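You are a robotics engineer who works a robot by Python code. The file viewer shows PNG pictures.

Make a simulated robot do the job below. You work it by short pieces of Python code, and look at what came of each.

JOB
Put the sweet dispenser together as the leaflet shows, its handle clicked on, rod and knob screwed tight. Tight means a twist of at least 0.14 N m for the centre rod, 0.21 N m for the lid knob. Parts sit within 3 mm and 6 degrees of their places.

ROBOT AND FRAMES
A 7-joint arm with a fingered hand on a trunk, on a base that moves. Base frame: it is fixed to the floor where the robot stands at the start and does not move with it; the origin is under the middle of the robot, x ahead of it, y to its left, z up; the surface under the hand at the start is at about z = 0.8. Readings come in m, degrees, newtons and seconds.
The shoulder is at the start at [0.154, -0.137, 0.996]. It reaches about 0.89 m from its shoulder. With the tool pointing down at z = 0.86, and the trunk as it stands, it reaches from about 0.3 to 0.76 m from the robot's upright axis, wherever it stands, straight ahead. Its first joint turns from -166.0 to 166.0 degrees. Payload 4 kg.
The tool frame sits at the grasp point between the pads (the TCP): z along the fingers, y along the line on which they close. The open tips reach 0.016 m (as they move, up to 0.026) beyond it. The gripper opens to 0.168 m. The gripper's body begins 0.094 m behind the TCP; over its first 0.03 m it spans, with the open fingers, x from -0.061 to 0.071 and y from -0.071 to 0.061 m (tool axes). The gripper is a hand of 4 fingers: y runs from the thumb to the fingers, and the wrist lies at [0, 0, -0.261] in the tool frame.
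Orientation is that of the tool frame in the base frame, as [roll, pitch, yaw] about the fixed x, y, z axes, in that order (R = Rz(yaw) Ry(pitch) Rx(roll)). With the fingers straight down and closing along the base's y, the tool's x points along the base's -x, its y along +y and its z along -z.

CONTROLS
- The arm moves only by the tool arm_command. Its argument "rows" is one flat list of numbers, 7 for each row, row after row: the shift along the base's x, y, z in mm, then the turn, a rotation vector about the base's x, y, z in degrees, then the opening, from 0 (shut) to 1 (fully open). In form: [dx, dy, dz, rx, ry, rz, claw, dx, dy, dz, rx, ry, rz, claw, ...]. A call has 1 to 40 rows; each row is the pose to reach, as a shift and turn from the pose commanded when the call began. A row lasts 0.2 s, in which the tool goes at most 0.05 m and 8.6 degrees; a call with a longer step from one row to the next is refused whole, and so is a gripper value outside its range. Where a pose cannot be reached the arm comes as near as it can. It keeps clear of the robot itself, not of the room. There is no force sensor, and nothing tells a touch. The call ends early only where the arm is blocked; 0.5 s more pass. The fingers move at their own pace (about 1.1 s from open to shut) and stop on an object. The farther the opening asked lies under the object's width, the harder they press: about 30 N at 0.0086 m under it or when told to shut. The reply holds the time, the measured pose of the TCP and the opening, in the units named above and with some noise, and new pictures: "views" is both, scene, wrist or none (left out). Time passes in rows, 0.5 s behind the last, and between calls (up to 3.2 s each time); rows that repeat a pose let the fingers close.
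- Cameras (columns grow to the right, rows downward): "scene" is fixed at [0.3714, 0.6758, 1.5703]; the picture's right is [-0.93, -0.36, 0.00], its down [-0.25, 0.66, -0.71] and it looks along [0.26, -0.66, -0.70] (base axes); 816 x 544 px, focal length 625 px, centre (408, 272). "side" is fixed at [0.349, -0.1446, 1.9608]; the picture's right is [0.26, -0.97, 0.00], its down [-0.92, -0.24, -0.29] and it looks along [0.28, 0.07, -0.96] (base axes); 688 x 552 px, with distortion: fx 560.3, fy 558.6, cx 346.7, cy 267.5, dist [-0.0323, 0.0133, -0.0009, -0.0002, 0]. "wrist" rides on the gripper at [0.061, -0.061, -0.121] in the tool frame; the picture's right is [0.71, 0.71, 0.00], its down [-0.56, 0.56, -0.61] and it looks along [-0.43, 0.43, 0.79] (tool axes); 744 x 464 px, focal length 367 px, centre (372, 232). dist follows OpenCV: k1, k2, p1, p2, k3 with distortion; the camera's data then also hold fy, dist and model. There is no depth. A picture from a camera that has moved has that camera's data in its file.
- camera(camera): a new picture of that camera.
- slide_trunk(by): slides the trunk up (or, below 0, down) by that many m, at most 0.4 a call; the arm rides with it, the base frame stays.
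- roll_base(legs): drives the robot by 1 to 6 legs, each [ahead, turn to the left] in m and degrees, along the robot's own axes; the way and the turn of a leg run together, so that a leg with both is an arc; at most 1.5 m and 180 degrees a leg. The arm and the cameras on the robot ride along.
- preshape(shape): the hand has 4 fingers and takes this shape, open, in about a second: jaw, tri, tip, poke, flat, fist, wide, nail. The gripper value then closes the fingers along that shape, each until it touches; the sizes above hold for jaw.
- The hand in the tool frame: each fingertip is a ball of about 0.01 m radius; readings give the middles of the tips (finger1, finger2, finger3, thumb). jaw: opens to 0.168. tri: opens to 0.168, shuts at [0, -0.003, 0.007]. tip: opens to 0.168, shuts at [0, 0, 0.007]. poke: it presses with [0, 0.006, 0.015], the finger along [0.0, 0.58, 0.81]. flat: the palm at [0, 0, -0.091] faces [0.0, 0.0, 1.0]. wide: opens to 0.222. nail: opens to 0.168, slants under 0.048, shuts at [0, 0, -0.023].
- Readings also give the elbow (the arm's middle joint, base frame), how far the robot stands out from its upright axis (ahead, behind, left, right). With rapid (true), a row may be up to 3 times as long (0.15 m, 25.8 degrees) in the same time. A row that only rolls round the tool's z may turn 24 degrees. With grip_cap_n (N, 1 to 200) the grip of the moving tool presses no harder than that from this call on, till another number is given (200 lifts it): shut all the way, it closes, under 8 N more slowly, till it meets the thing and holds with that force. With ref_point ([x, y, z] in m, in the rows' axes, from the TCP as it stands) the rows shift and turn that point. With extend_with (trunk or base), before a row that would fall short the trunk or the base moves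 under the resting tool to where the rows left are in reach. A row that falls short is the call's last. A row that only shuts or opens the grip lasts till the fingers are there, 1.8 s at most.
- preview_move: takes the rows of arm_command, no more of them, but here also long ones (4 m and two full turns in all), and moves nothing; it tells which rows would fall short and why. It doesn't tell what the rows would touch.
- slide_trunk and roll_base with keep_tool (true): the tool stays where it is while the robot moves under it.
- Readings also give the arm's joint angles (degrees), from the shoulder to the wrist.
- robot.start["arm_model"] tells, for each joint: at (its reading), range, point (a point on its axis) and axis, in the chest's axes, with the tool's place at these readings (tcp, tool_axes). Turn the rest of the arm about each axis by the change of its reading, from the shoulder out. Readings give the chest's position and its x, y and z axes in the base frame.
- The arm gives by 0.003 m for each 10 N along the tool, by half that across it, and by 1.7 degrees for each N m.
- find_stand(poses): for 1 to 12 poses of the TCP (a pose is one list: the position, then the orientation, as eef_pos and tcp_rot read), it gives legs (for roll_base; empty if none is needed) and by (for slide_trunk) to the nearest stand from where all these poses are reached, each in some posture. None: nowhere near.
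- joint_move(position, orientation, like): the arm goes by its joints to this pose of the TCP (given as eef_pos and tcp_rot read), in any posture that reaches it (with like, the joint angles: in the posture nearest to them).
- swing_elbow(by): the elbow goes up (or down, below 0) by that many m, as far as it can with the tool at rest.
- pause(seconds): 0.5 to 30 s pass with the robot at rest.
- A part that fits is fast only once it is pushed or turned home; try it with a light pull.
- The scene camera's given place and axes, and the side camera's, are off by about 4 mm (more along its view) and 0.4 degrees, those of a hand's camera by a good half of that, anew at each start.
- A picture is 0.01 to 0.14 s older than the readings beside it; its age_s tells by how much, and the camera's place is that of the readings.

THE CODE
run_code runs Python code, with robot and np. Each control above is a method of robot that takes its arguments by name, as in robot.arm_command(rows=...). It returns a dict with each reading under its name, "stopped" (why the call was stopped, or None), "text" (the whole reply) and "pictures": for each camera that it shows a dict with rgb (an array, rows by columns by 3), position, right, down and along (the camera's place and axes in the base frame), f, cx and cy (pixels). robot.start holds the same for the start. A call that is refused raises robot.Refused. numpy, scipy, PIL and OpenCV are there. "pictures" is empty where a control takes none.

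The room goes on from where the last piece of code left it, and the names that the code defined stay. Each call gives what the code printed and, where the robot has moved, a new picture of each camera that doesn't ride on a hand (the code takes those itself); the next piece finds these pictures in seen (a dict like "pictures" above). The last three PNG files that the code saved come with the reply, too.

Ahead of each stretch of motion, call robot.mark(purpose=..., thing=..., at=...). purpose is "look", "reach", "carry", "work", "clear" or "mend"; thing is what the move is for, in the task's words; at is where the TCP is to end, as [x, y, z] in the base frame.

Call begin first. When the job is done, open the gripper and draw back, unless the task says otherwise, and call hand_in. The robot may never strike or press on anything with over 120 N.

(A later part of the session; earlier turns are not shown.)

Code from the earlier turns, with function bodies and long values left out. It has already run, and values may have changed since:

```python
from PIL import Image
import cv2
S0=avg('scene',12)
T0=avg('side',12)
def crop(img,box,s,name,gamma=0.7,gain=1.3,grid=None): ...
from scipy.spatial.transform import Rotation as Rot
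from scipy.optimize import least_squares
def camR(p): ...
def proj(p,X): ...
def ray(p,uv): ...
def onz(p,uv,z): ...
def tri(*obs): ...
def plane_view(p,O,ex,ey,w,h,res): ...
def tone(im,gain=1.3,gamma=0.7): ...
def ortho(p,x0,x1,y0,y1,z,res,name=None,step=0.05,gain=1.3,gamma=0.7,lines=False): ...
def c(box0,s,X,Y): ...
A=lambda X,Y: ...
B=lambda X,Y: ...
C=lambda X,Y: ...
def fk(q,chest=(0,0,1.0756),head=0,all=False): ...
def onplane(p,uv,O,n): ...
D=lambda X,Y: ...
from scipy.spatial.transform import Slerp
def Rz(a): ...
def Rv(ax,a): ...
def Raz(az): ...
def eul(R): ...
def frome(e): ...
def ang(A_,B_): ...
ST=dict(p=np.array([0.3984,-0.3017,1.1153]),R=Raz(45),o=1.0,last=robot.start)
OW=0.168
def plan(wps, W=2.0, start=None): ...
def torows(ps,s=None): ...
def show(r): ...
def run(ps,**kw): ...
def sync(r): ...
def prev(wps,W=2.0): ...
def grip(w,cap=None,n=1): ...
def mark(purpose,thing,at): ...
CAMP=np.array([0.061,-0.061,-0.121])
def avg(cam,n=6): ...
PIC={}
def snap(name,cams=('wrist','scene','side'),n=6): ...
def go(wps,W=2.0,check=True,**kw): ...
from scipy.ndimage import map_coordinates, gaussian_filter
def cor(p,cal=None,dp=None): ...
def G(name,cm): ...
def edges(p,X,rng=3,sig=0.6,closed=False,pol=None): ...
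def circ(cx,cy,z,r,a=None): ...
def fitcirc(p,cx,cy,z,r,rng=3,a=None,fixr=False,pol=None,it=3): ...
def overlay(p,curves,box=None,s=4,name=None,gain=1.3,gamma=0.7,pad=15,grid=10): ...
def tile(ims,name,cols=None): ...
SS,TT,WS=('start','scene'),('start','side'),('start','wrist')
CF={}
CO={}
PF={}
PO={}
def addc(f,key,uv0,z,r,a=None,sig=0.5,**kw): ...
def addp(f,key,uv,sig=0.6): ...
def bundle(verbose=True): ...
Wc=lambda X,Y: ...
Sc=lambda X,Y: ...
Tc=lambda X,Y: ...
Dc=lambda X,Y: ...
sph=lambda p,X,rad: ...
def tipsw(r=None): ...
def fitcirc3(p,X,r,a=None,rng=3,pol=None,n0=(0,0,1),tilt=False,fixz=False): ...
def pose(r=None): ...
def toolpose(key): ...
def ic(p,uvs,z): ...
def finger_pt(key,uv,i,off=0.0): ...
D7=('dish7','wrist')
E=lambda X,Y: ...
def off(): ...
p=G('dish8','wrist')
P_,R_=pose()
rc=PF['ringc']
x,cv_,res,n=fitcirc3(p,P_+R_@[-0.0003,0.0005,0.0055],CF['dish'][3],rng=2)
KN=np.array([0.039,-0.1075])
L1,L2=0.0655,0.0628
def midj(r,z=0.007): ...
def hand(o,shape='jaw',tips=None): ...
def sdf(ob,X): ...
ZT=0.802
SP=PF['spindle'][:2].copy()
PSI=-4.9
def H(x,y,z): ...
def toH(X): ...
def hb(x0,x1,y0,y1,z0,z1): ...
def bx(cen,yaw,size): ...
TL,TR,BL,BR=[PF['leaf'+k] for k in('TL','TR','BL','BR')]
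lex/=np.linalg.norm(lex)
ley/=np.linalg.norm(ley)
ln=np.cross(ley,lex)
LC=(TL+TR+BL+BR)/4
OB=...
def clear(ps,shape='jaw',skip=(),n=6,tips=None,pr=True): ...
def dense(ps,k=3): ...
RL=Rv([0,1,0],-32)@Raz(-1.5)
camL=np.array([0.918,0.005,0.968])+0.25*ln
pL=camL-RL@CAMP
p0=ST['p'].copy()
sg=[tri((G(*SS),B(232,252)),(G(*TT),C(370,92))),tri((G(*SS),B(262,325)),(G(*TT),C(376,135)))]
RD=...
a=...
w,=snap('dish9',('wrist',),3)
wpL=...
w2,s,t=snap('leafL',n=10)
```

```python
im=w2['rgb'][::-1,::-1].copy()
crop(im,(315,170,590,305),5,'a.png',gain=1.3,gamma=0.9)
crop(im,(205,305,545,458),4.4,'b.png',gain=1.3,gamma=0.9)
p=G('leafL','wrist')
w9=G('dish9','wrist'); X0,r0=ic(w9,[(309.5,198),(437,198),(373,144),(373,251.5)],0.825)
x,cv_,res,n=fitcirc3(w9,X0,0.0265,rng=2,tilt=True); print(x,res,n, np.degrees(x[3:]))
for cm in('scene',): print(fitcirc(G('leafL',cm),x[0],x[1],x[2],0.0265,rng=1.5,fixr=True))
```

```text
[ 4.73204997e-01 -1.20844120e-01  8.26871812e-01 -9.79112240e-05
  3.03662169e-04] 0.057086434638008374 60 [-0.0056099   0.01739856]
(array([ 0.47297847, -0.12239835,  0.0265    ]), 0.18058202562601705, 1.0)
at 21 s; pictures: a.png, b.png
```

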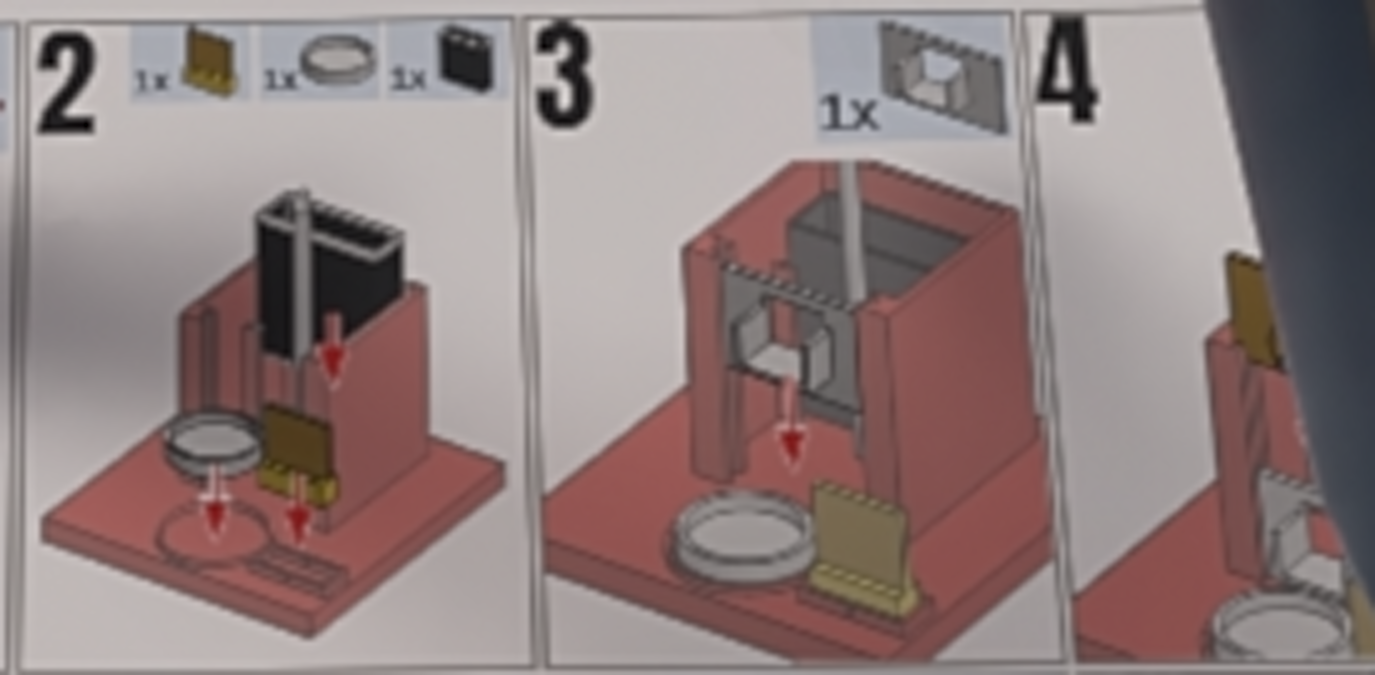

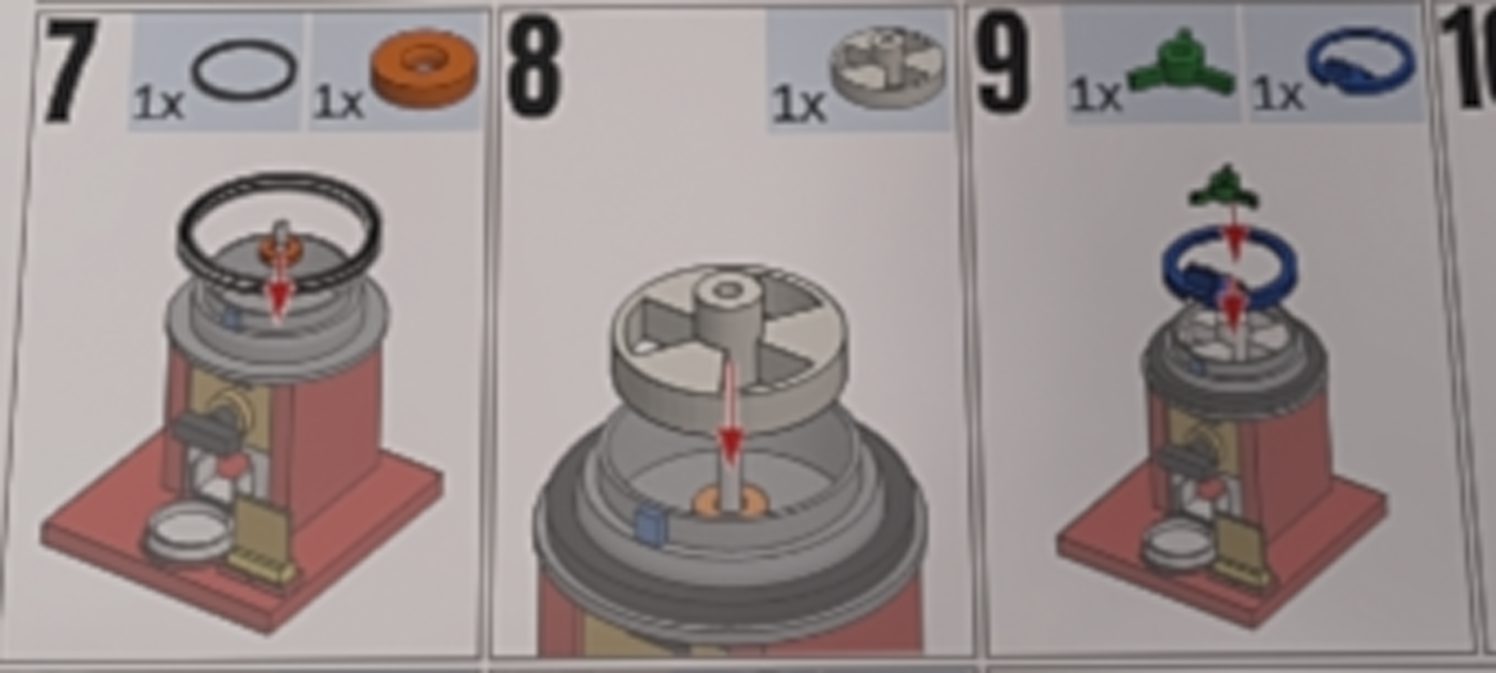

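```python
def gray(im): return im.astype(np.float32).mean(-1)
def match_plane(name,key,cells,O,ex,ey,size,res=0.0005,others=(SS,TT),sig=0.35,blur=(2.0,3.0)):
    pw=G(*key);cnt=0
    for (u,v) in cells:
        X=O+ex*u+ey*v; f='%s_%d_%d'%(name,round(u*1000),round(v*1000))
        a0=gray(plane_view(pw,X-ex*size/2-ey*size/2,ex,ey,size,size,res)); got=[]
        for k,bl in zip(others,blur):
            po=G(*k); m=0.008
            a=gaussian_filter(a0,bl); b=gray(plane_view(po,X-ex*(size/2+m)-ey*(size/2+m),ex,ey,size+2*m,size+2*m,res))
            cc=cv2.matchTemplate(b,a,cv2.TM_CCOEFF_NORMED); j,i=np.unravel_index(cc.argmax(),cc.shape)
            if cc.max()<0.85 or not(0<i<cc.shape[1]-1 and 0<j<cc.shape[0]-1): continue
            di=0.5*(cc[j,i-1]-cc[j,i+1])/(cc[j,i-1]-2*cc[j,i]+cc[j,i+1]); dj=0.5*(cc[j-1,i]-cc[j+1,i])/(cc[j-1,i]-2*cc[j,i]+cc[j+1,i])
            got.append((k,proj(po,X+ex*((i+di)*res-m)+ey*((j+dj)*res-m))))
        if len(got)==len(others):
            addp(f,key,proj(pw,X),sig); [addp(f,k,uv,sig) for k,uv in got]; cnt+=1
    print('matched',cnt,'of',len(cells))
LL=('leafL','wrist')
match_plane('L',LL,[(u,v) for u in(0.045,0.11,0.175) for v in(0.05,0.09,0.14,0.17)],TL,lex,ley,0.04)
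bundle(False); print(CF['dish'],PF['spindle'],PF['gold1'])
def tiltR(R,lean):  # lean: horizontal vector, degrees, the way the hand's body leans
    lean=np.array([lean[0],lean[1],0.]); a=np.linalg.norm(lean)
    return R if a<1e-9 else Rv(np.cross([0,0,1],lean),a)@R
s1=tri((G(*SS),B(232,252)),(G(*TT),C(370,92)))[0]; s2=onz(G(*SS),B(295,202),s1[2]); print(s1,s2)
sc=(s1+s2)/2; syaw=np.degrees(np.arctan2(*(s1-s2)[:2][::-1]))-90; print(sc,syaw)
OB['sign']=bx([sc[0],sc[1],0.828],syaw,[0.004,0.038,0.052])
print(fitcirc(G(*TT),0.768,0.247,0.802,0.057,rng=3),fitcirc(G(*SS),0.768,0.247,0.802,0.057,rng=3),tri((G(*SS),B(425,357)),(G(*TT),C(188,212))))
for lean in[(-12,10),(-12,14),(-15,16),(-10,18)]:
    R=tiltR(Raz(syaw-90),lean); g=np.array([sc[0],sc[1],0.841])-R[:,2]*0.007
    print(lean); clear([(g-R[:,2]*d,R,0.04/OW) for d in np.arange(0,0.15,0.01)],n=4)
    prev([(g+[-0.05,0.03,0.17],R),(g,R)])
```

```text
matched 12 of 12
wrist [-0.5 -0.5  5.5] [ 0.02 -0.02  0.18] sd [1.1 1.2 1.3]
scene [-0.7 -3.2 -4.5] [ 0.1   0.43 -0.17] sd [1.8 1.9 2.3]
side [-0.3 -1.8  1.9] [-0.25  0.02  0.16] sd [2.  2.4 1.8]
bad [(('wallFL', ('start', 'wrist')), 1.9), (('ringc', ('start', 'wrist')), 2.1)]
[ 0.58763351 -0.50708081  0.81061888  0.02653713] [ 0.55617433 -0.129492    0.98588401] [0.49473899 0.25266071 0.80438814]
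[0.9276 0.1794 0.8526] [0.91862095 0.14273997 0.8526    ]
[0.92311048 0.16106998 0.8526    ] -13.76237658386377
(array([0.76818144, 0.24662578, 0.05646566]), 0.1845442005136421, 0.9) (array([0.77071066, 0.24554161, 0.05655278]), 0.3684742407806768, 0.8888888888888888) (array([0.7694, 0.2499, 0.9261]), [[-0.2, -0.1], [-0.0, 0.2]])
(-12, 10)
clear: leaf 0.3(r7,f1), sign 6.2(r1,f1), blue 6.4(r0,f3), table 21.2(r0,f3)
19 rows: would fall short: row 13, 14 (row 13: the arm can't take that pose from this posture; short by 0.004 m and 2.0 degrees; another posture of the arm reaches the last pose; with extend_with the robot looks for a place from which the rows are in reach)
fingertips at the last pose, as now bent (base frame): [[1.002, 0.21, 0.848], [0.969, 0.084, 0.864], [0.845, 0.112, 0.832], [0.878, 0.239, 0.816]]
(-12, 14)
clear: blue 4.7(r0,f3), sign 6.3(r1,f1), leaf 8.5(r0,f2), table 19.4(r0,f3)
19 rows: would fall short: row 13, 14, 15 (row 13: the arm can't take that pose from this posture; short by 0.014 m and 7.0 degrees; another posture of the arm reaches the last pose; with extend_with the robot looks for a place from which the rows are in reach)
fingertips at the last pose, as now bent (base frame): [[1.003, 0.21, 0.845], [0.969, 0.085, 0.869], [0.845, 0.112, 0.835], [0.878, 0.238, 0.81]]
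(-15, 16)
clear: blue 3.5(r0,f3), sign 5.8(r1,f1), leaf 10.0(r0,f2), table 17.8(r0,f3)
19 rows: would fall short: row 13, 14 (row 13: the arm can't take that pose from this posture; short by 0.005 m and 2.0 degrees; another posture of the arm reaches the last pose; with extend_with the robot looks for a place from which the rows are in reach)
fingertips at the last pose, as now bent (base frame): [[1.002, 0.211, 0.847], [0.967, 0.087, 0.874], [0.845, 0.112, 0.833], [0.88, 0.237, 0.805]]
(-10, 18)
clear: blue 3.6(r0,f3), sign 6.8(r1,f1), leaf 12.7(r0,f2), table 18.3(r0,f3)
19 rows: would fall short: row 12, 13, 14, 15, 16, 17, 18, 19 (row 12: the arm can't take that pose from this posture; short by 0.013 m and 6.0 degrees; no clear posture reaches the last pose from here; it does with the base 0.1 m ahead and 0.0 to the left; it does with the tool turned by [14.0, -3.0, 4.0] degrees about the base axes; with extend_with the robot looks for a place from which the rows are in reach)
fingertips at the last pose, as now bent (base frame): [[1.003, 0.209, 0.839], [0.969, 0.087, 0.873], [0.844, 0.113, 0.841], [0.878, 0.236, 0.807]]
at 21 s; pictures: scene, side
```

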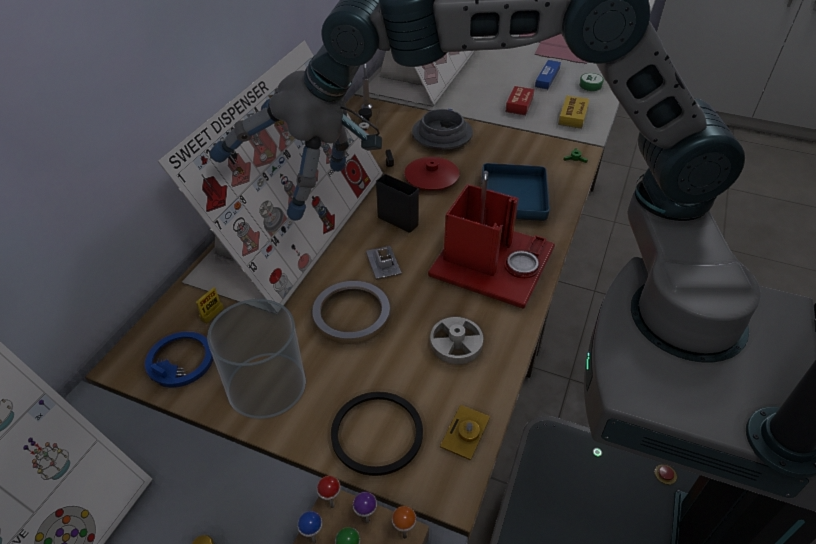

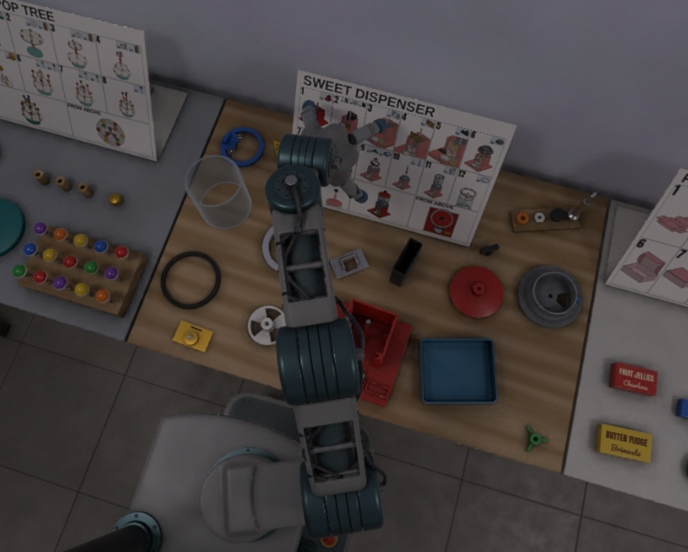

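```python
OB['blue']=('cyl',0.917,0.257,0.8,0.816,0.052); OB['bluetab']=('cyl',0.917,0.29,0.8,0.835,0.018); OB['globe']=('cyl',0.769,0.2475,0.8,0.927,0.058)
SP=PF['spindle'][:2].copy()
slot=np.mean([PF['sl%d'%i] for i in(1,2,3,4)],0); print(slot,toH(slot))
for lean in[(-19,14),(-22,14)]:
    R=tiltR(Raz(syaw-90),lean); g=np.array([sc[0],sc[1],0.840])-R[:,2]*0.007
    print(lean); clear([(g-R[:,2]*d,R,0.04/OW) for d in np.arange(0,0.15,0.01)],n=4)
    R2=Rz(PSI-syaw)@R; g2=np.array([slot[0],slot[1],0.840+0.0135])-R2[:,2]*0.007
    clear([(g2+[0,0,d],R2,0.03/OW) for d in np.arange(0,0.15,0.01)],n=4,skip=('sign',))
    prev([(g-R[:,2]*0.12,R),(g,R),(g-R[:,2]*0.12,R),([0.52,-0.03,1.02],R2),(g2+[0,0,0.08],R2),(g2,R2)])
```

```text
[ 0.46153121 -0.17808412  0.81920596] [-0.09014663 -0.05649865  0.81920596]
(-19, 14)
clear: leaf 4.5(r5,f1), sign 4.6(r1,f1), blue 12.0(r0,f3), globe 13.8(r8,f3)
clear: pr 13.4(r0,f0), dish 13.9(r0,f3), wr 15.4(r0,f0), plate 19.0(r0,f3)
36 rows: every row is in reach
fingertips at the last pose, as now bent (base frame): [[0.53, -0.117, 0.867], [0.515, -0.246, 0.887], [0.394, -0.239, 0.838], [0.408, -0.11, 0.817]]
(-22, 14)
clear: leaf 3.4(r5,f1), sign 4.0(r1,f1), globe 7.1(r8,f3), blue 11.4(r0,f3)
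clear: dish 13.4(r0,f3), pr 14.3(r0,f0), wr 16.0(r0,f0), plate 18.4(r0,f3)
36 rows: every row is in reach
fingertips at the last pose, as now bent (base frame): [[0.529, -0.116, 0.871], [0.514, -0.246, 0.89], [0.395, -0.24, 0.834], [0.41, -0.11, 0.815]]
at 21 s; pictures: scene, side
```

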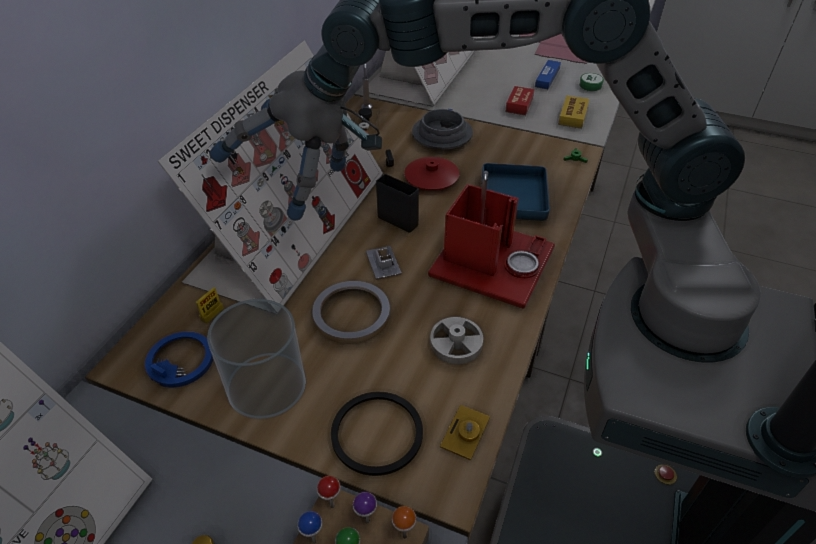

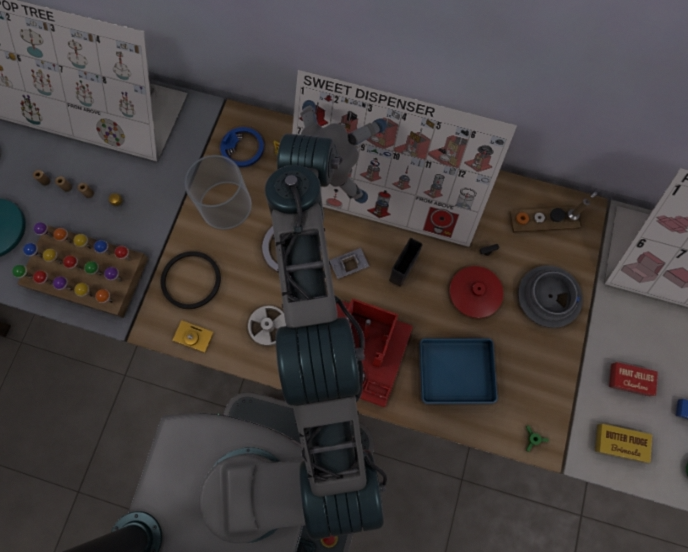

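```python
Rs=tiltR(Raz(syaw-90),(-18,14)); gs=np.array([sc[0],sc[1],0.840])-Rs[:,2]*0.007
pre=gs+[-0.008,0.022,0.055]
Rmid=Slerp([0,1],Rot.from_matrix([ST['R'],Rs]))(0.65).as_matrix()
wp=[([0.85,0.17,1.03],Rmid,0.07),(gs+[-0.025,0.05,0.125],Rs,0.04),(pre,Rs,0.038,0.7)]
cl=clear(dense(plan(wp)),n=4)
clear(dense(plan(wp+[(gs,None,None,.4)])),n=4)
if cl[0][1][0]>0.008:
    mark('reach','sign',gs); r=go(wp)
    w,s,t=snap('sign1')
    crop(w['rgb'],(170,0,570,400),3,'a.png',grid=20); crop(s['rgb'],(130,190,290,350),6,'b.png')
```

```text
clear: leaf 15.8(r50,f1), globe 27.2(r46,f3), sign 36.8(r50,f3), blue 58.3(r50,f3)
clear: sign 5.2(r58,f1), leaf 7.7(r62,f2), blue 12.9(r62,f3), table 17.3(r62,f3)
t 24.7 pos [0.9143, 0.1852, 0.9006] rot [158.6, -8.0, 32.7] open 0.0374 q [-3.9, -31.6, 72.8, 20.5, 65.9, 66.1, 29.0] stopped None err mm [ 1.3  0.5 -0.9] deg 0.08
at 25 s; pictures: scene, side, a.png, b.png
```

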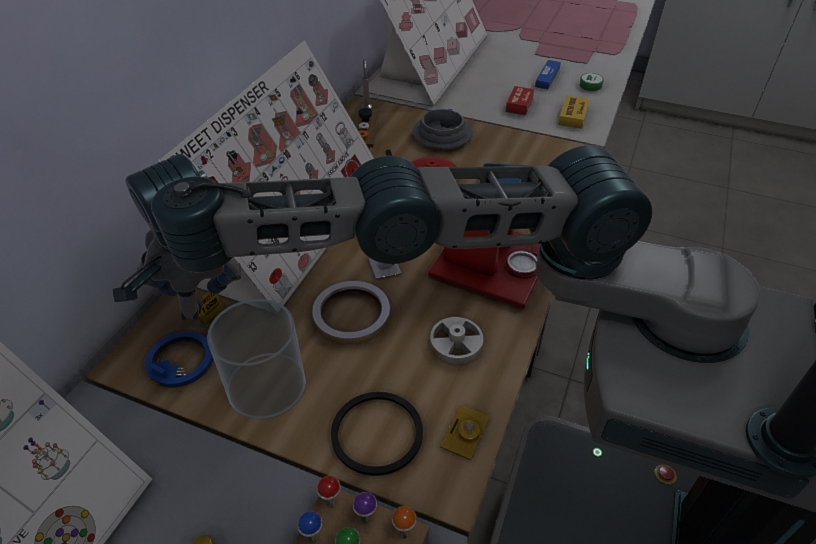

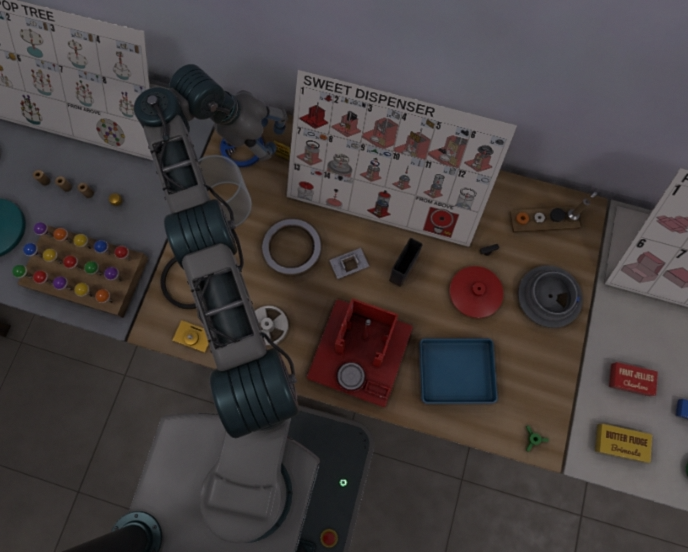

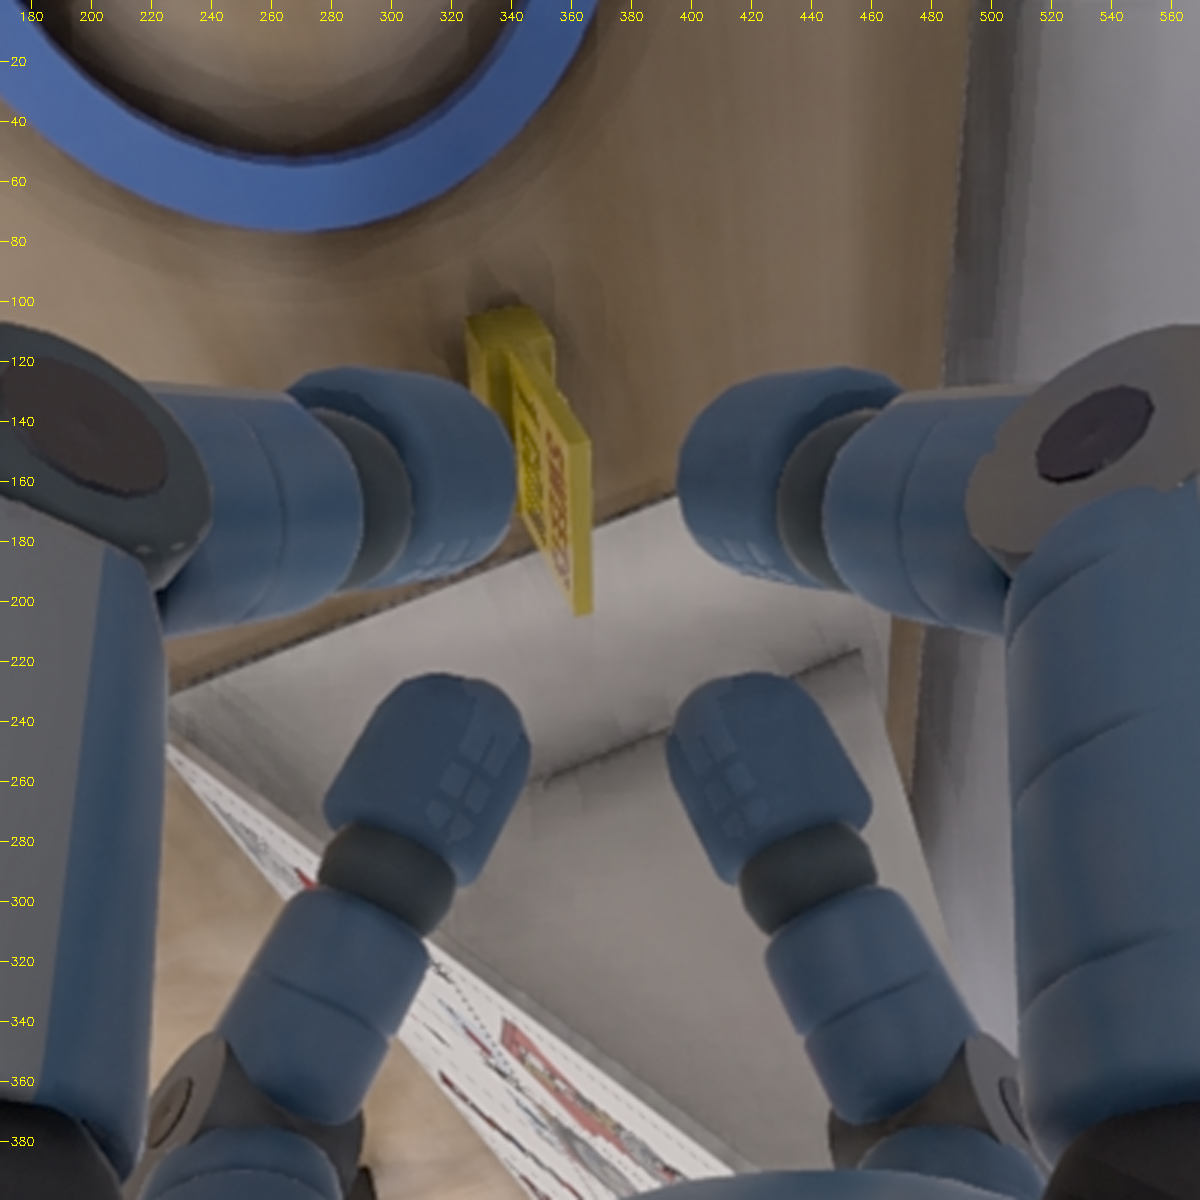

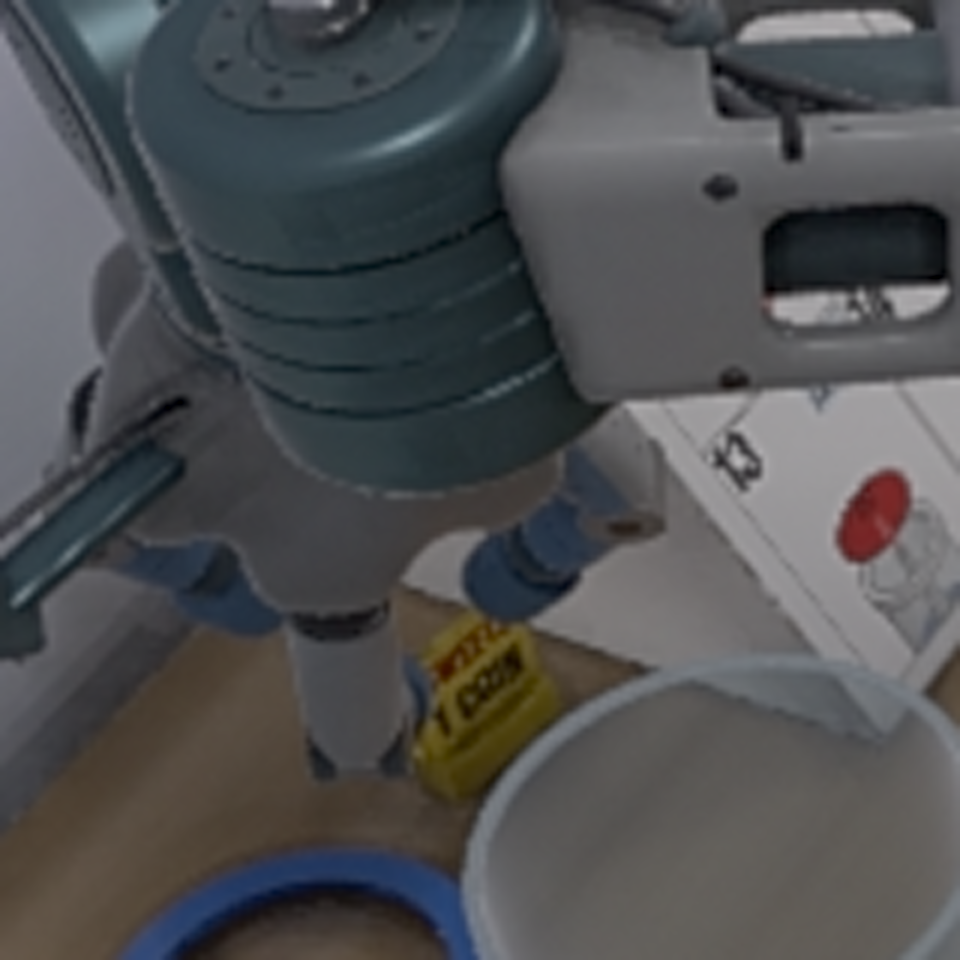

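```python
S1=('sign1','wrist'); F=lambda X,Y:c((170,0),3,X,Y); Sg=lambda X,Y:c((185,275),12,X,Y); Tg=lambda X,Y:c((260,125),14,X-604,Y)
addp('sgL',S1,F(579,442),0.5);addp('sgL',SS,Sg(142,322));addp('sgL',TT,Tg(803,222))
addp('sgR',S1,F(583,615),0.5);addp('sgR',SS,Sg(357,148))
addp('leafBL',S1,F(147,720),3.0)
PO.pop(('leafBL',S1))
p=G(*S1)
X0,r0=ic(p,[F(0,120),F(150,210),F(300,231),F(500,160),F(597,0)],0.811); print(X0,r0)
ims=[addc('blueo',S1,X0,0.811,r0,rng=2),addc('blueo',SS,X0,0.811,r0,rng=2,fixr=True),addc('blueo',TT,X0,0.811,r0,rng=2)]
X0,r0=ic(p,[F(45,0),F(150,120),F(300,165),F(450,125),F(540,0)],0.811); print(X0,r0)
ims+=[addc('bluei',S1,X0,0.811,r0,rng=2),addc('bluei',TT,X0,0.811,r0,rng=1.5)]
bundle(False); print(PF['sgL'],PF['sgR'],CF['blueo'],CF['bluei'],PF['spindle'],CF['dish'])
sc=(PF['sgL']+PF['sgR'])/2; syaw=np.degrees(np.arctan2(*(PF['sgL']-PF['sgR'])[:2][::-1]))-90; print(sc,syaw,np.linalg.norm(PF['sgL']-PF['sgR']))
def boxE(x0,x1,y0,y1,z0,z1):
    V=np.array([[x,y,z] for x in(x0,x1) for y in(y0,y1) for z in(z0,z1)]); return [np.linspace(V[i],V[j],9) for i in range(8) for j in range(i+1,8) if bin(i^j).count('1')==1]
def T_(E_,p,R): return [p+e@R.T for e in E_]
SIGN=boxE(-0.0015,0.0015,-0.019,0.019,-0.04,0)+boxE(-0.0075,0.0075,-0.019,0.019,-0.052,-0.04)
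tile(ims,'a.png'); tile([overlay(G(*S1),T_(SIGN,sc,Rz(syaw)),s=7),overlay(G(*SS),T_(SIGN,sc,Rz(syaw)),s=12)],'b.png')
print(finger_pt('dish7',(612,138),0), toolpose(D7)[1].T@(tri((G('sign1','scene'),(124,294)),(G('sign1','side'),(205,150)))[0]-toolpose(S1)[0]))
Pt,Rt=toolpose(D7); print(Rt.T@(onplane(G('dish7','scene'),(612,138),Pt,Rt@[1,1,0])-Pt),Rt.T@(onplane(G('dish7','scene'),(585,131),Pt,Rt@[1,1,0])-Pt))
```

```text
[0.91489441 0.26035007 0.811     ] 0.05169263987655036
blueo ('sign1', 'wrist') [0.9147 0.2616 0.0525] 0.17 13
blueo ('start', 'scene') [0.9159 0.2565 0.0517] 0.3 28
blueo ('start', 'side') [0.9173 0.2576 0.05  ] 0.07 53
[0.91737951 0.25585133 0.811     ] 0.037793991040209605
bluei ('sign1', 'wrist') [0.9157 0.2587 0.0394] 0.08 21
bluei ('start', 'side') [0.9171 0.2579 0.0396] 0.08 48
wrist [ 0.9 -0.2  5.9] [ 0.11 -0.06  0.16] sd [0.6 1.2 1. ]
scene [-1.2 -2.7 -7.3] [ 0.13  0.46 -0.24] sd [1.4 1.8 1.4]
side [ 0.6 -1.7  0.4] [-0.3   0.15  0.13] sd [2.  2.  1.3]
bad [(('wallFL', ('start', 'wrist')), 1.8), (('ringc', ('start', 'wrist')), 2.1)]
[0.92838264 0.18081894 0.85109005] [0.92038292 0.14286296 0.8511722 ] [0.91547402 0.26006679 0.81427491 0.05121861] [0.91680244 0.25853815 0.81515536 0.03905458] [ 0.55623006 -0.12779049  0.98611827] [ 0.58774058 -0.50533326  0.81053086  0.02655395]
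[0.92438278 0.16184095 0.85113113] -11.901650762206472 0.038789926921721334
(np.float64(0.0962), np.float64(-0.1765)) [ 0.08895062  0.07865551 -0.08572826]
[ 0.07006816 -0.07006816 -0.13076223] [ 0.0397806 -0.0397806 -0.144773 ]
at 25 s; pictures: a.png, b.png
```

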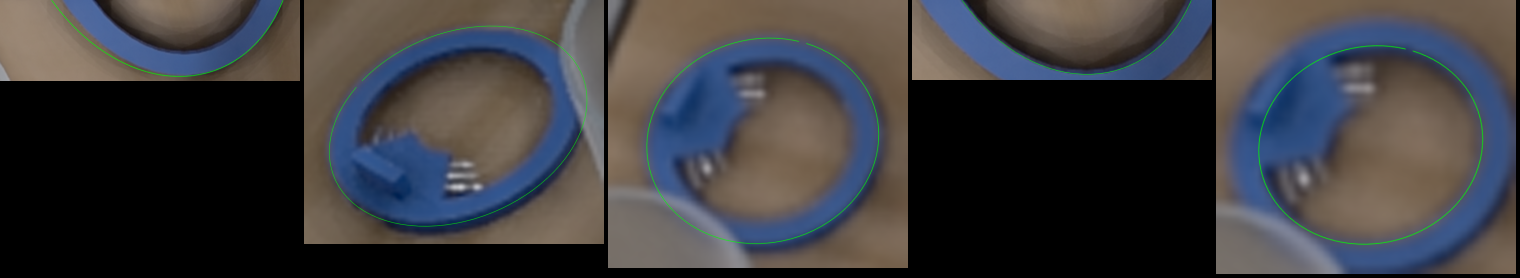

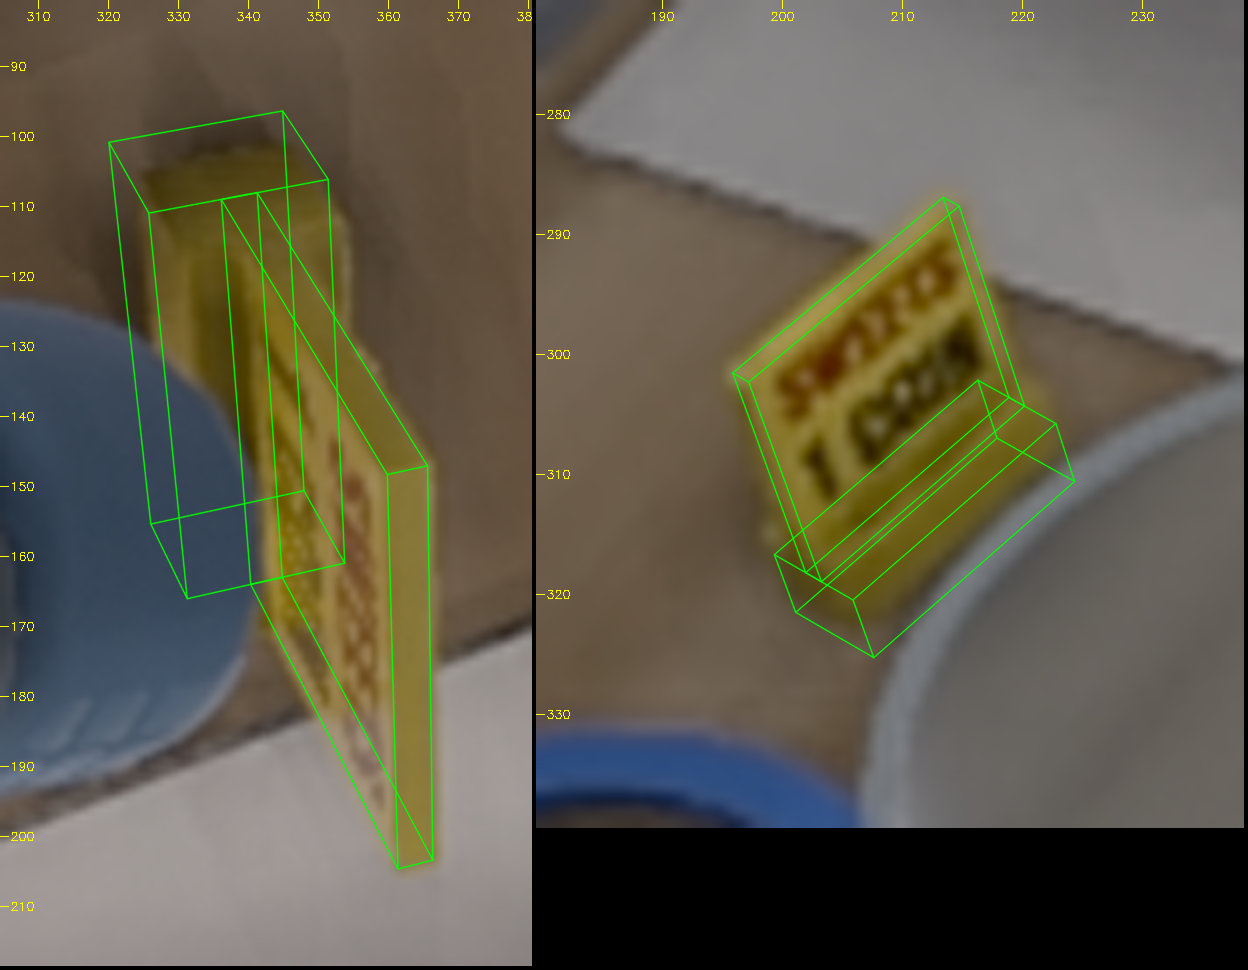

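```python
for k in [k for k in CO if k[0] in('blueo','bluei')]: CO.pop(k)
CF.pop('blueo');CF.pop('bluei')
Rs=tiltR(Raz(syaw-90),(-17,14)); gs=np.array([sc[0]-0.0005,sc[1]-0.0005,0.839])-Rs[:,2]*0.007
wp=[(gs+[-0.001,0.006,0.02],Rs,0.036,0.5),(gs,None,0.034,0.3)]
OB['sign']=bx([sc[0],sc[1],0.827],syaw,[0.003,0.038,0.048])
clear(dense(plan(wp)),n=4)
r=go(wp)
r=grip(0,cap=5)
w,=snap('sign2',('wrist',),3)
mark('carry','sign',[slot[0],slot[1],0.86])
wp=[(gs+[-0.004,0.012,0.035],None,None,0.5)]
r=go(wp); print(r['fingertips'])
w2,s=snap('sign3',('wrist','scene'))
tile([crop(w['rgb'],(270,70,470,290),3,None,grid=20),crop(w2['rgb'],(270,70,470,290),3,None,grid=20)],'a.png'); crop(s['rgb'],(160,250,260,340),8,'b.png')
```

```text
clear: sign 5.1(r14,f1), leaf 6.7(r17,f2), blue 14.0(r17,f3), table 17.1(r17,f3)
t 26.4 pos [0.9221, 0.1639, 0.8448] rot [159.0, -6.2, 34.2] open 0.0346 q [3.1, -37.2, 81.4, 15.7, 58.9, 65.2, 33.3] stopped None err mm [ 0.2  0.9 -0.7] deg 0.28
t 28.2 pos [0.9222, 0.1637, 0.8446] rot [159.0, -6.1, 34.2] open 0.012 q [3.0, -37.0, 81.4, 15.7, 58.8, 65.2, 33.4] stopped None err mm [ 0.3  0.7 -0.9] deg 0.37
tips [[0.0144, -0.0001, 0.0064], [0.0006, 0.0138, 0.0051], [-0.0131, 0.0001, 0.0057], [0.0005, -0.0132, 0.0062]]
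t 29.5 pos [0.9182, 0.1755, 0.8792] rot [159.0, -6.2, 34.2] open 0.012 q [-1.3, -33.0, 74.6, 21.7, 60.6, 65.6, 31.8] stopped None err mm [ 0.3  0.5 -1.3] deg 0.28
[[0.0144, -0.0001, 0.0064], [-0.0003, 0.0137, 0.0061], [-0.0131, 0.0001, 0.0057], [0.0005, -0.0132, 0.0062]]
at 30 s; pictures: scene, side, a.png, b.png
```

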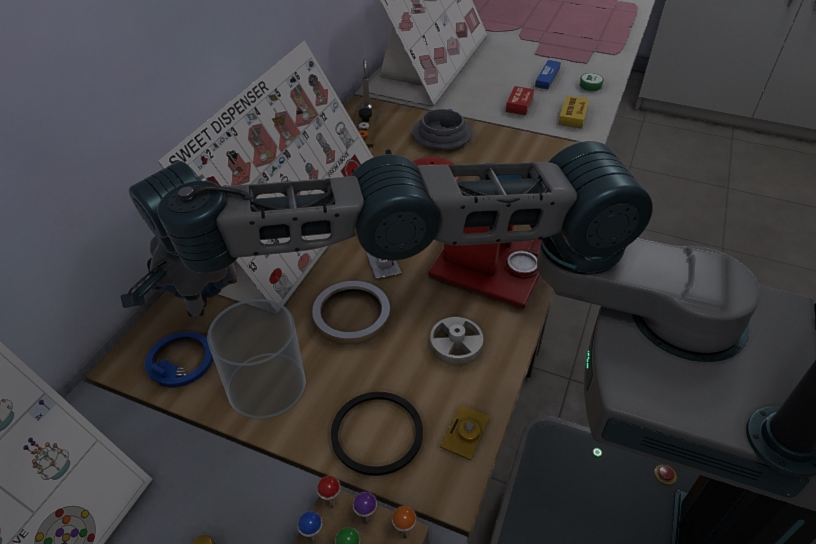

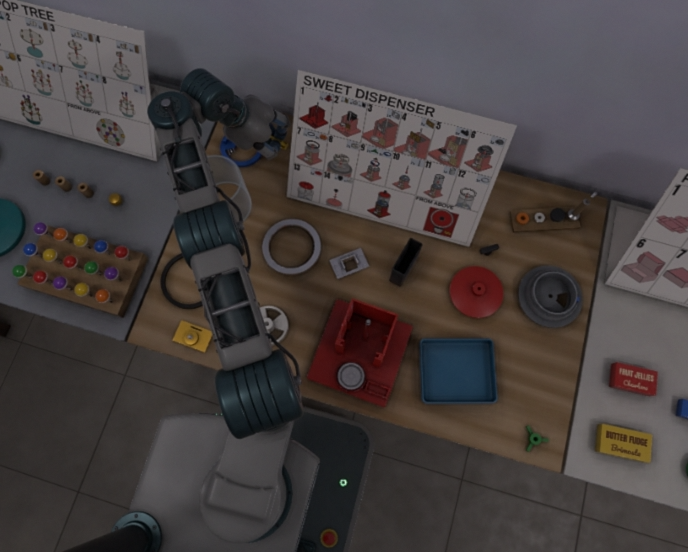

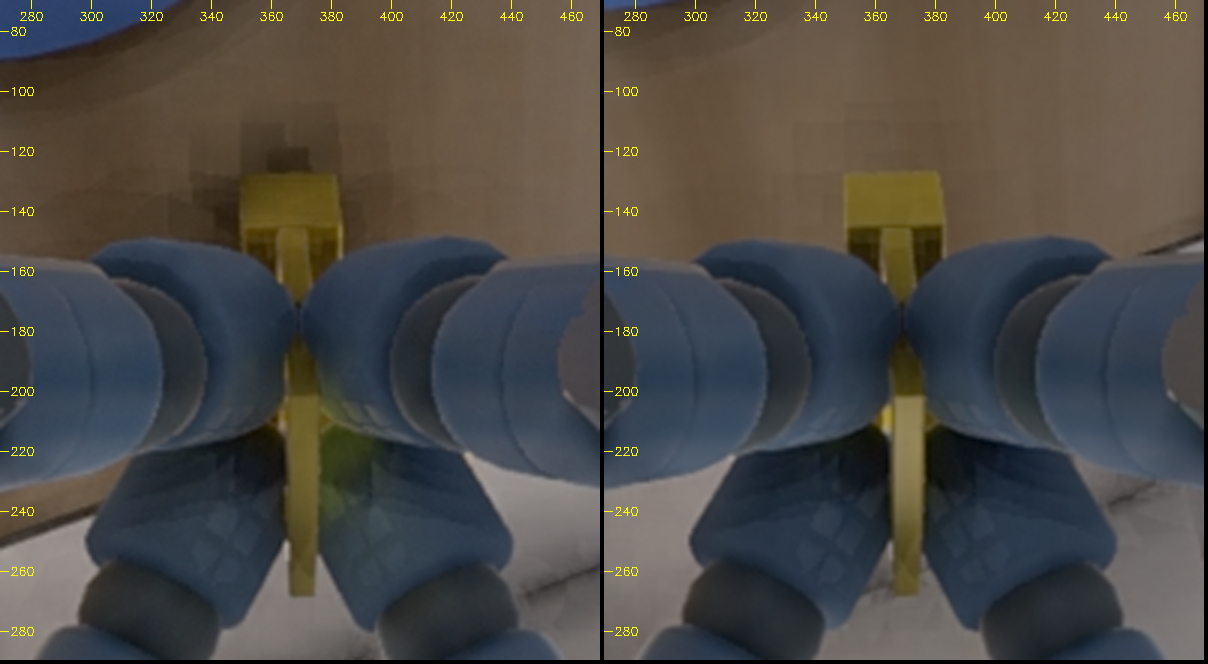

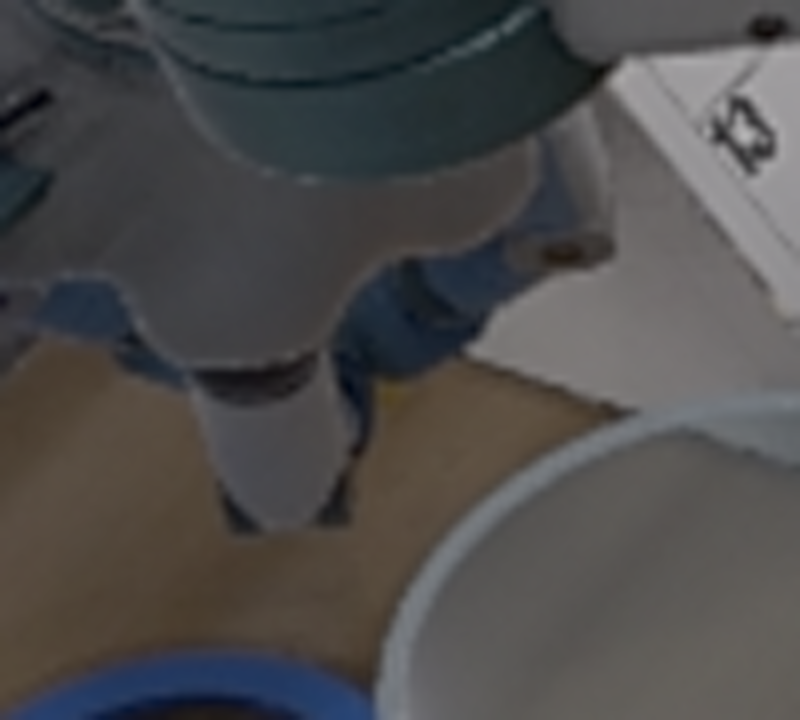

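```python
def pnp(obs,p0,R0,model=None,d0=None,dsig=None,psig=0.01,rsig=0.3):
    # obs: list of (cam, key or xyz, uv); model(d)->dict
    nd=0 if d0 is None else len(d0)
    def res(x):
        R=Rot.from_rotvec(x[3:6]).as_matrix()@R0; m=model(x[6:]) if model else None
        out=[proj(cm,x[:3]+R@np.array(m[k] if m else k))-np.array(uv) for cm,k,uv in obs]
        return np.concatenate(out+[(x[:3]-p0)/psig*0.5,x[3:6]/rsig*0.5]+([(x[6:]-d0)/dsig*0.5] if nd else []))
    s=least_squares(res,np.r_[p0,0,0,0,d0 if nd else []],x_scale=1e-3)
    print('pnp rms',np.sqrt(np.mean(s.fun[:2*len(obs)]**2)).round(2),'d',s.x[6:].round(4))
    return s.x[:3],Rot.from_rotvec(s.x[3:6]).as_matrix()@R0,s.x[6:]
def sgm(d):
    t,ft,hp,ht,w_=d
    return dict(b1=(-ft,w_,-ht),b2=(ft,w_,-ht),f1=(-ft,w_,-hp),f2=(ft,w_,-hp),p1=(-t,w_,-hp),p2=(t,w_,-hp),t1=(-t,w_,0),t2=(t,w_,0),u1=(-t,-w_,0),u2=(t,-w_,0))
Q=lambda X,Y:c((270,70),3,X-604,Y)
p=G('sign3','wrist'); Pt,Rt=toolpose(('sign3','wrist'))
o1=dict(b1=F(467,316),b2=F(533,305),f1=F(483,352),f2=F(553,338),t1=F(569,443),t2=F(589,441),u1=F(574,616),u2=F(592,613))
a_,b_,d_=pnp([(G(*S1),k,v) for k,v in o1.items()]+[(G(*SS),'t1',Sg(150,325)),(G(*SS),'u1',Sg(365,152)),(G(*SS),'b1',Sg(262,578))],sc,Rz(syaw),sgm,np.array([.0016,.0075,.036,.048,.019]),np.array([.001,.002,.005,.005,.001]),rsig=0.02); print(a_,eul(b_))
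o2=dict(b1=Q(845,174),b2=Q(940,171),f1=Q(847,228),f2=Q(945,226),p1=Q(881,228),p2=Q(909,228),t1=Q(891,396),t2=Q(923,395),u1=Q(895,596),u2=Q(919,595))
sp,sR,d2=pnp([(p,k,v) for k,v in o2.items()],sc+[-0.004,0.012,0.035],tiltR(Rz(syaw),(-15,0)),sgm,d_,np.array([.0005,.001,.001,.0005,.0003]),psig=0.004)
HP,HR=Rt.T@(sp-Pt),Rt.T@sR; print(sp,eul(sR),HP,HR.round(3))
def tool_for(p,R): Rt_=R@HR.T; return p-Rt_@HP,Rt_
t_,R_=tool_for(np.array([slot[0],slot[1],0.815+d2[3]]),Rz(PSI)); print(t_,R_[:,2])
clear([(t_+[0,0,d],R_,0.025/OW) for d in np.arange(0,0.15,0.01)],n=4,skip=('sign',))
SIGN=boxE(-d2[0],d2[0],-d2[4],d2[4],-d2[2],0)+boxE(-d2[1],d2[1],-d2[4],d2[4],-d2[3],-d2[2])
overlay(p,T_(SIGN,sp,sR),s=5,name='a.png');
```

```text
pnp rms 0.34 d [0.0017 0.0066 0.0331 0.0461 0.0192]
[0.92431788 0.1621375  0.8513835 ] [ -0.39729248  -0.40789089 -11.90939269]
pnp rms 0.2 d [0.0018 0.0067 0.0328 0.0461 0.0192]
[0.91655716 0.17197833 0.887039  ] [ -0.77412234 -16.40027737 -10.16416446] [-0.00397357  0.00515536 -0.00737087] [[ 0.713  0.696 -0.089]
 [ 0.7   -0.697  0.158]
 [ 0.048 -0.175 -0.983]]
[ 0.46154327 -0.17300298  0.85267046] [ 0.03259235 -0.17878604 -0.98338812]
clear: dish 9.4(r0,f0), pr 9.7(r0,f0), wr 14.6(r0,f0), plate 17.0(r0,f3)
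at 30 s; pictures: a.png
```

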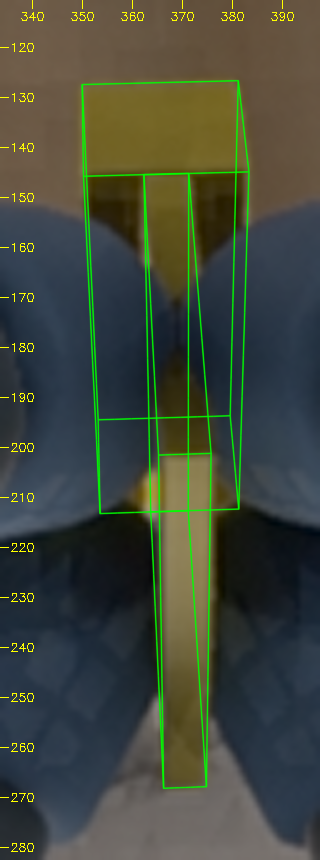

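```python
bundle(False); slot=np.mean([PF['sl%d'%i] for i in(1,2,3,4)],0); print(slot)
_hand=hand
def hand(o,shape='jaw',tips=None): return np.vstack([_hand(o,shape,tips),[[0.07,-0.07,-0.133,0.018,6]]])
t_,R_=tool_for(np.array([slot[0],slot[1],0.815+d2[3]]),Rz(PSI))
wp=[([0.885,0.205,1.0],None),([0.55,0.0,1.04],R_),(t_+[-0.008,0.0,0.13],None),(t_+[0,0,0.035],None,None,0.6)]
cl=clear(dense(plan(wp)),skip=('sign',))
mark('carry','sign',t_)
if cl[0][1][0]>0.008:
    r=go(wp)
    w,s,t=snap('sign4')
    p=G('sign4','wrist');Pt,Rt=toolpose(('sign4','wrist'))
    SL=[np.array([PF['sl%d'%i] for i in(1,2,3,4,1)])]
    overlay(p,T_(SIGN,Pt+Rt@HP,Rt@HR)+SL,box=(270,30,470,290),s=4,name='a.png'); overlay(G('sign4','scene'),T_(SIGN,Pt+Rt@HP,Rt@HR)+SL,s=10,name='b.png',gain=1.8)
    crop(w['rgb'],(270,30,470,290),4,'c.png',grid=10,gain=1.6)
```

```text
wrist [ 1.  -0.3  5.4] [ 0.03 -0.05  0.17] sd [0.7 1.2 1.1]
scene [-1.3 -2.2 -7.6] [ 0.12  0.42 -0.17] sd [1.6 1.8 1.6]
side [-0.7 -1.8  0.3] [-0.27  0.09  0.15] sd [2.  2.4 1.4]
bad [(('wallFL', ('start', 'wrist')), 1.9), (('ringc', ('start', 'wrist')), 2.1)]
[ 0.46099049 -0.17640106  0.81917098]
clear: pr 13.2(r68,f0), wr 19.5(r68,f0), leaf 22.2(r3,f1), pl 27.9(r68,f0), globe 33.8(r5,f3), wl 38.5(r68,f0)
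t 34.7 pos [0.462, -0.1714, 0.885] rot [170.7, 5.4, 39.2] open 0.0115 q [103.3, -115.1, 6.0, 133.0, 14.2, 40.5, 52.7] stopped None err mm [ 1.  -0.1 -2.7] deg 0.36
at 35 s; pictures: scene, side, a.png, b.png, c.png
```

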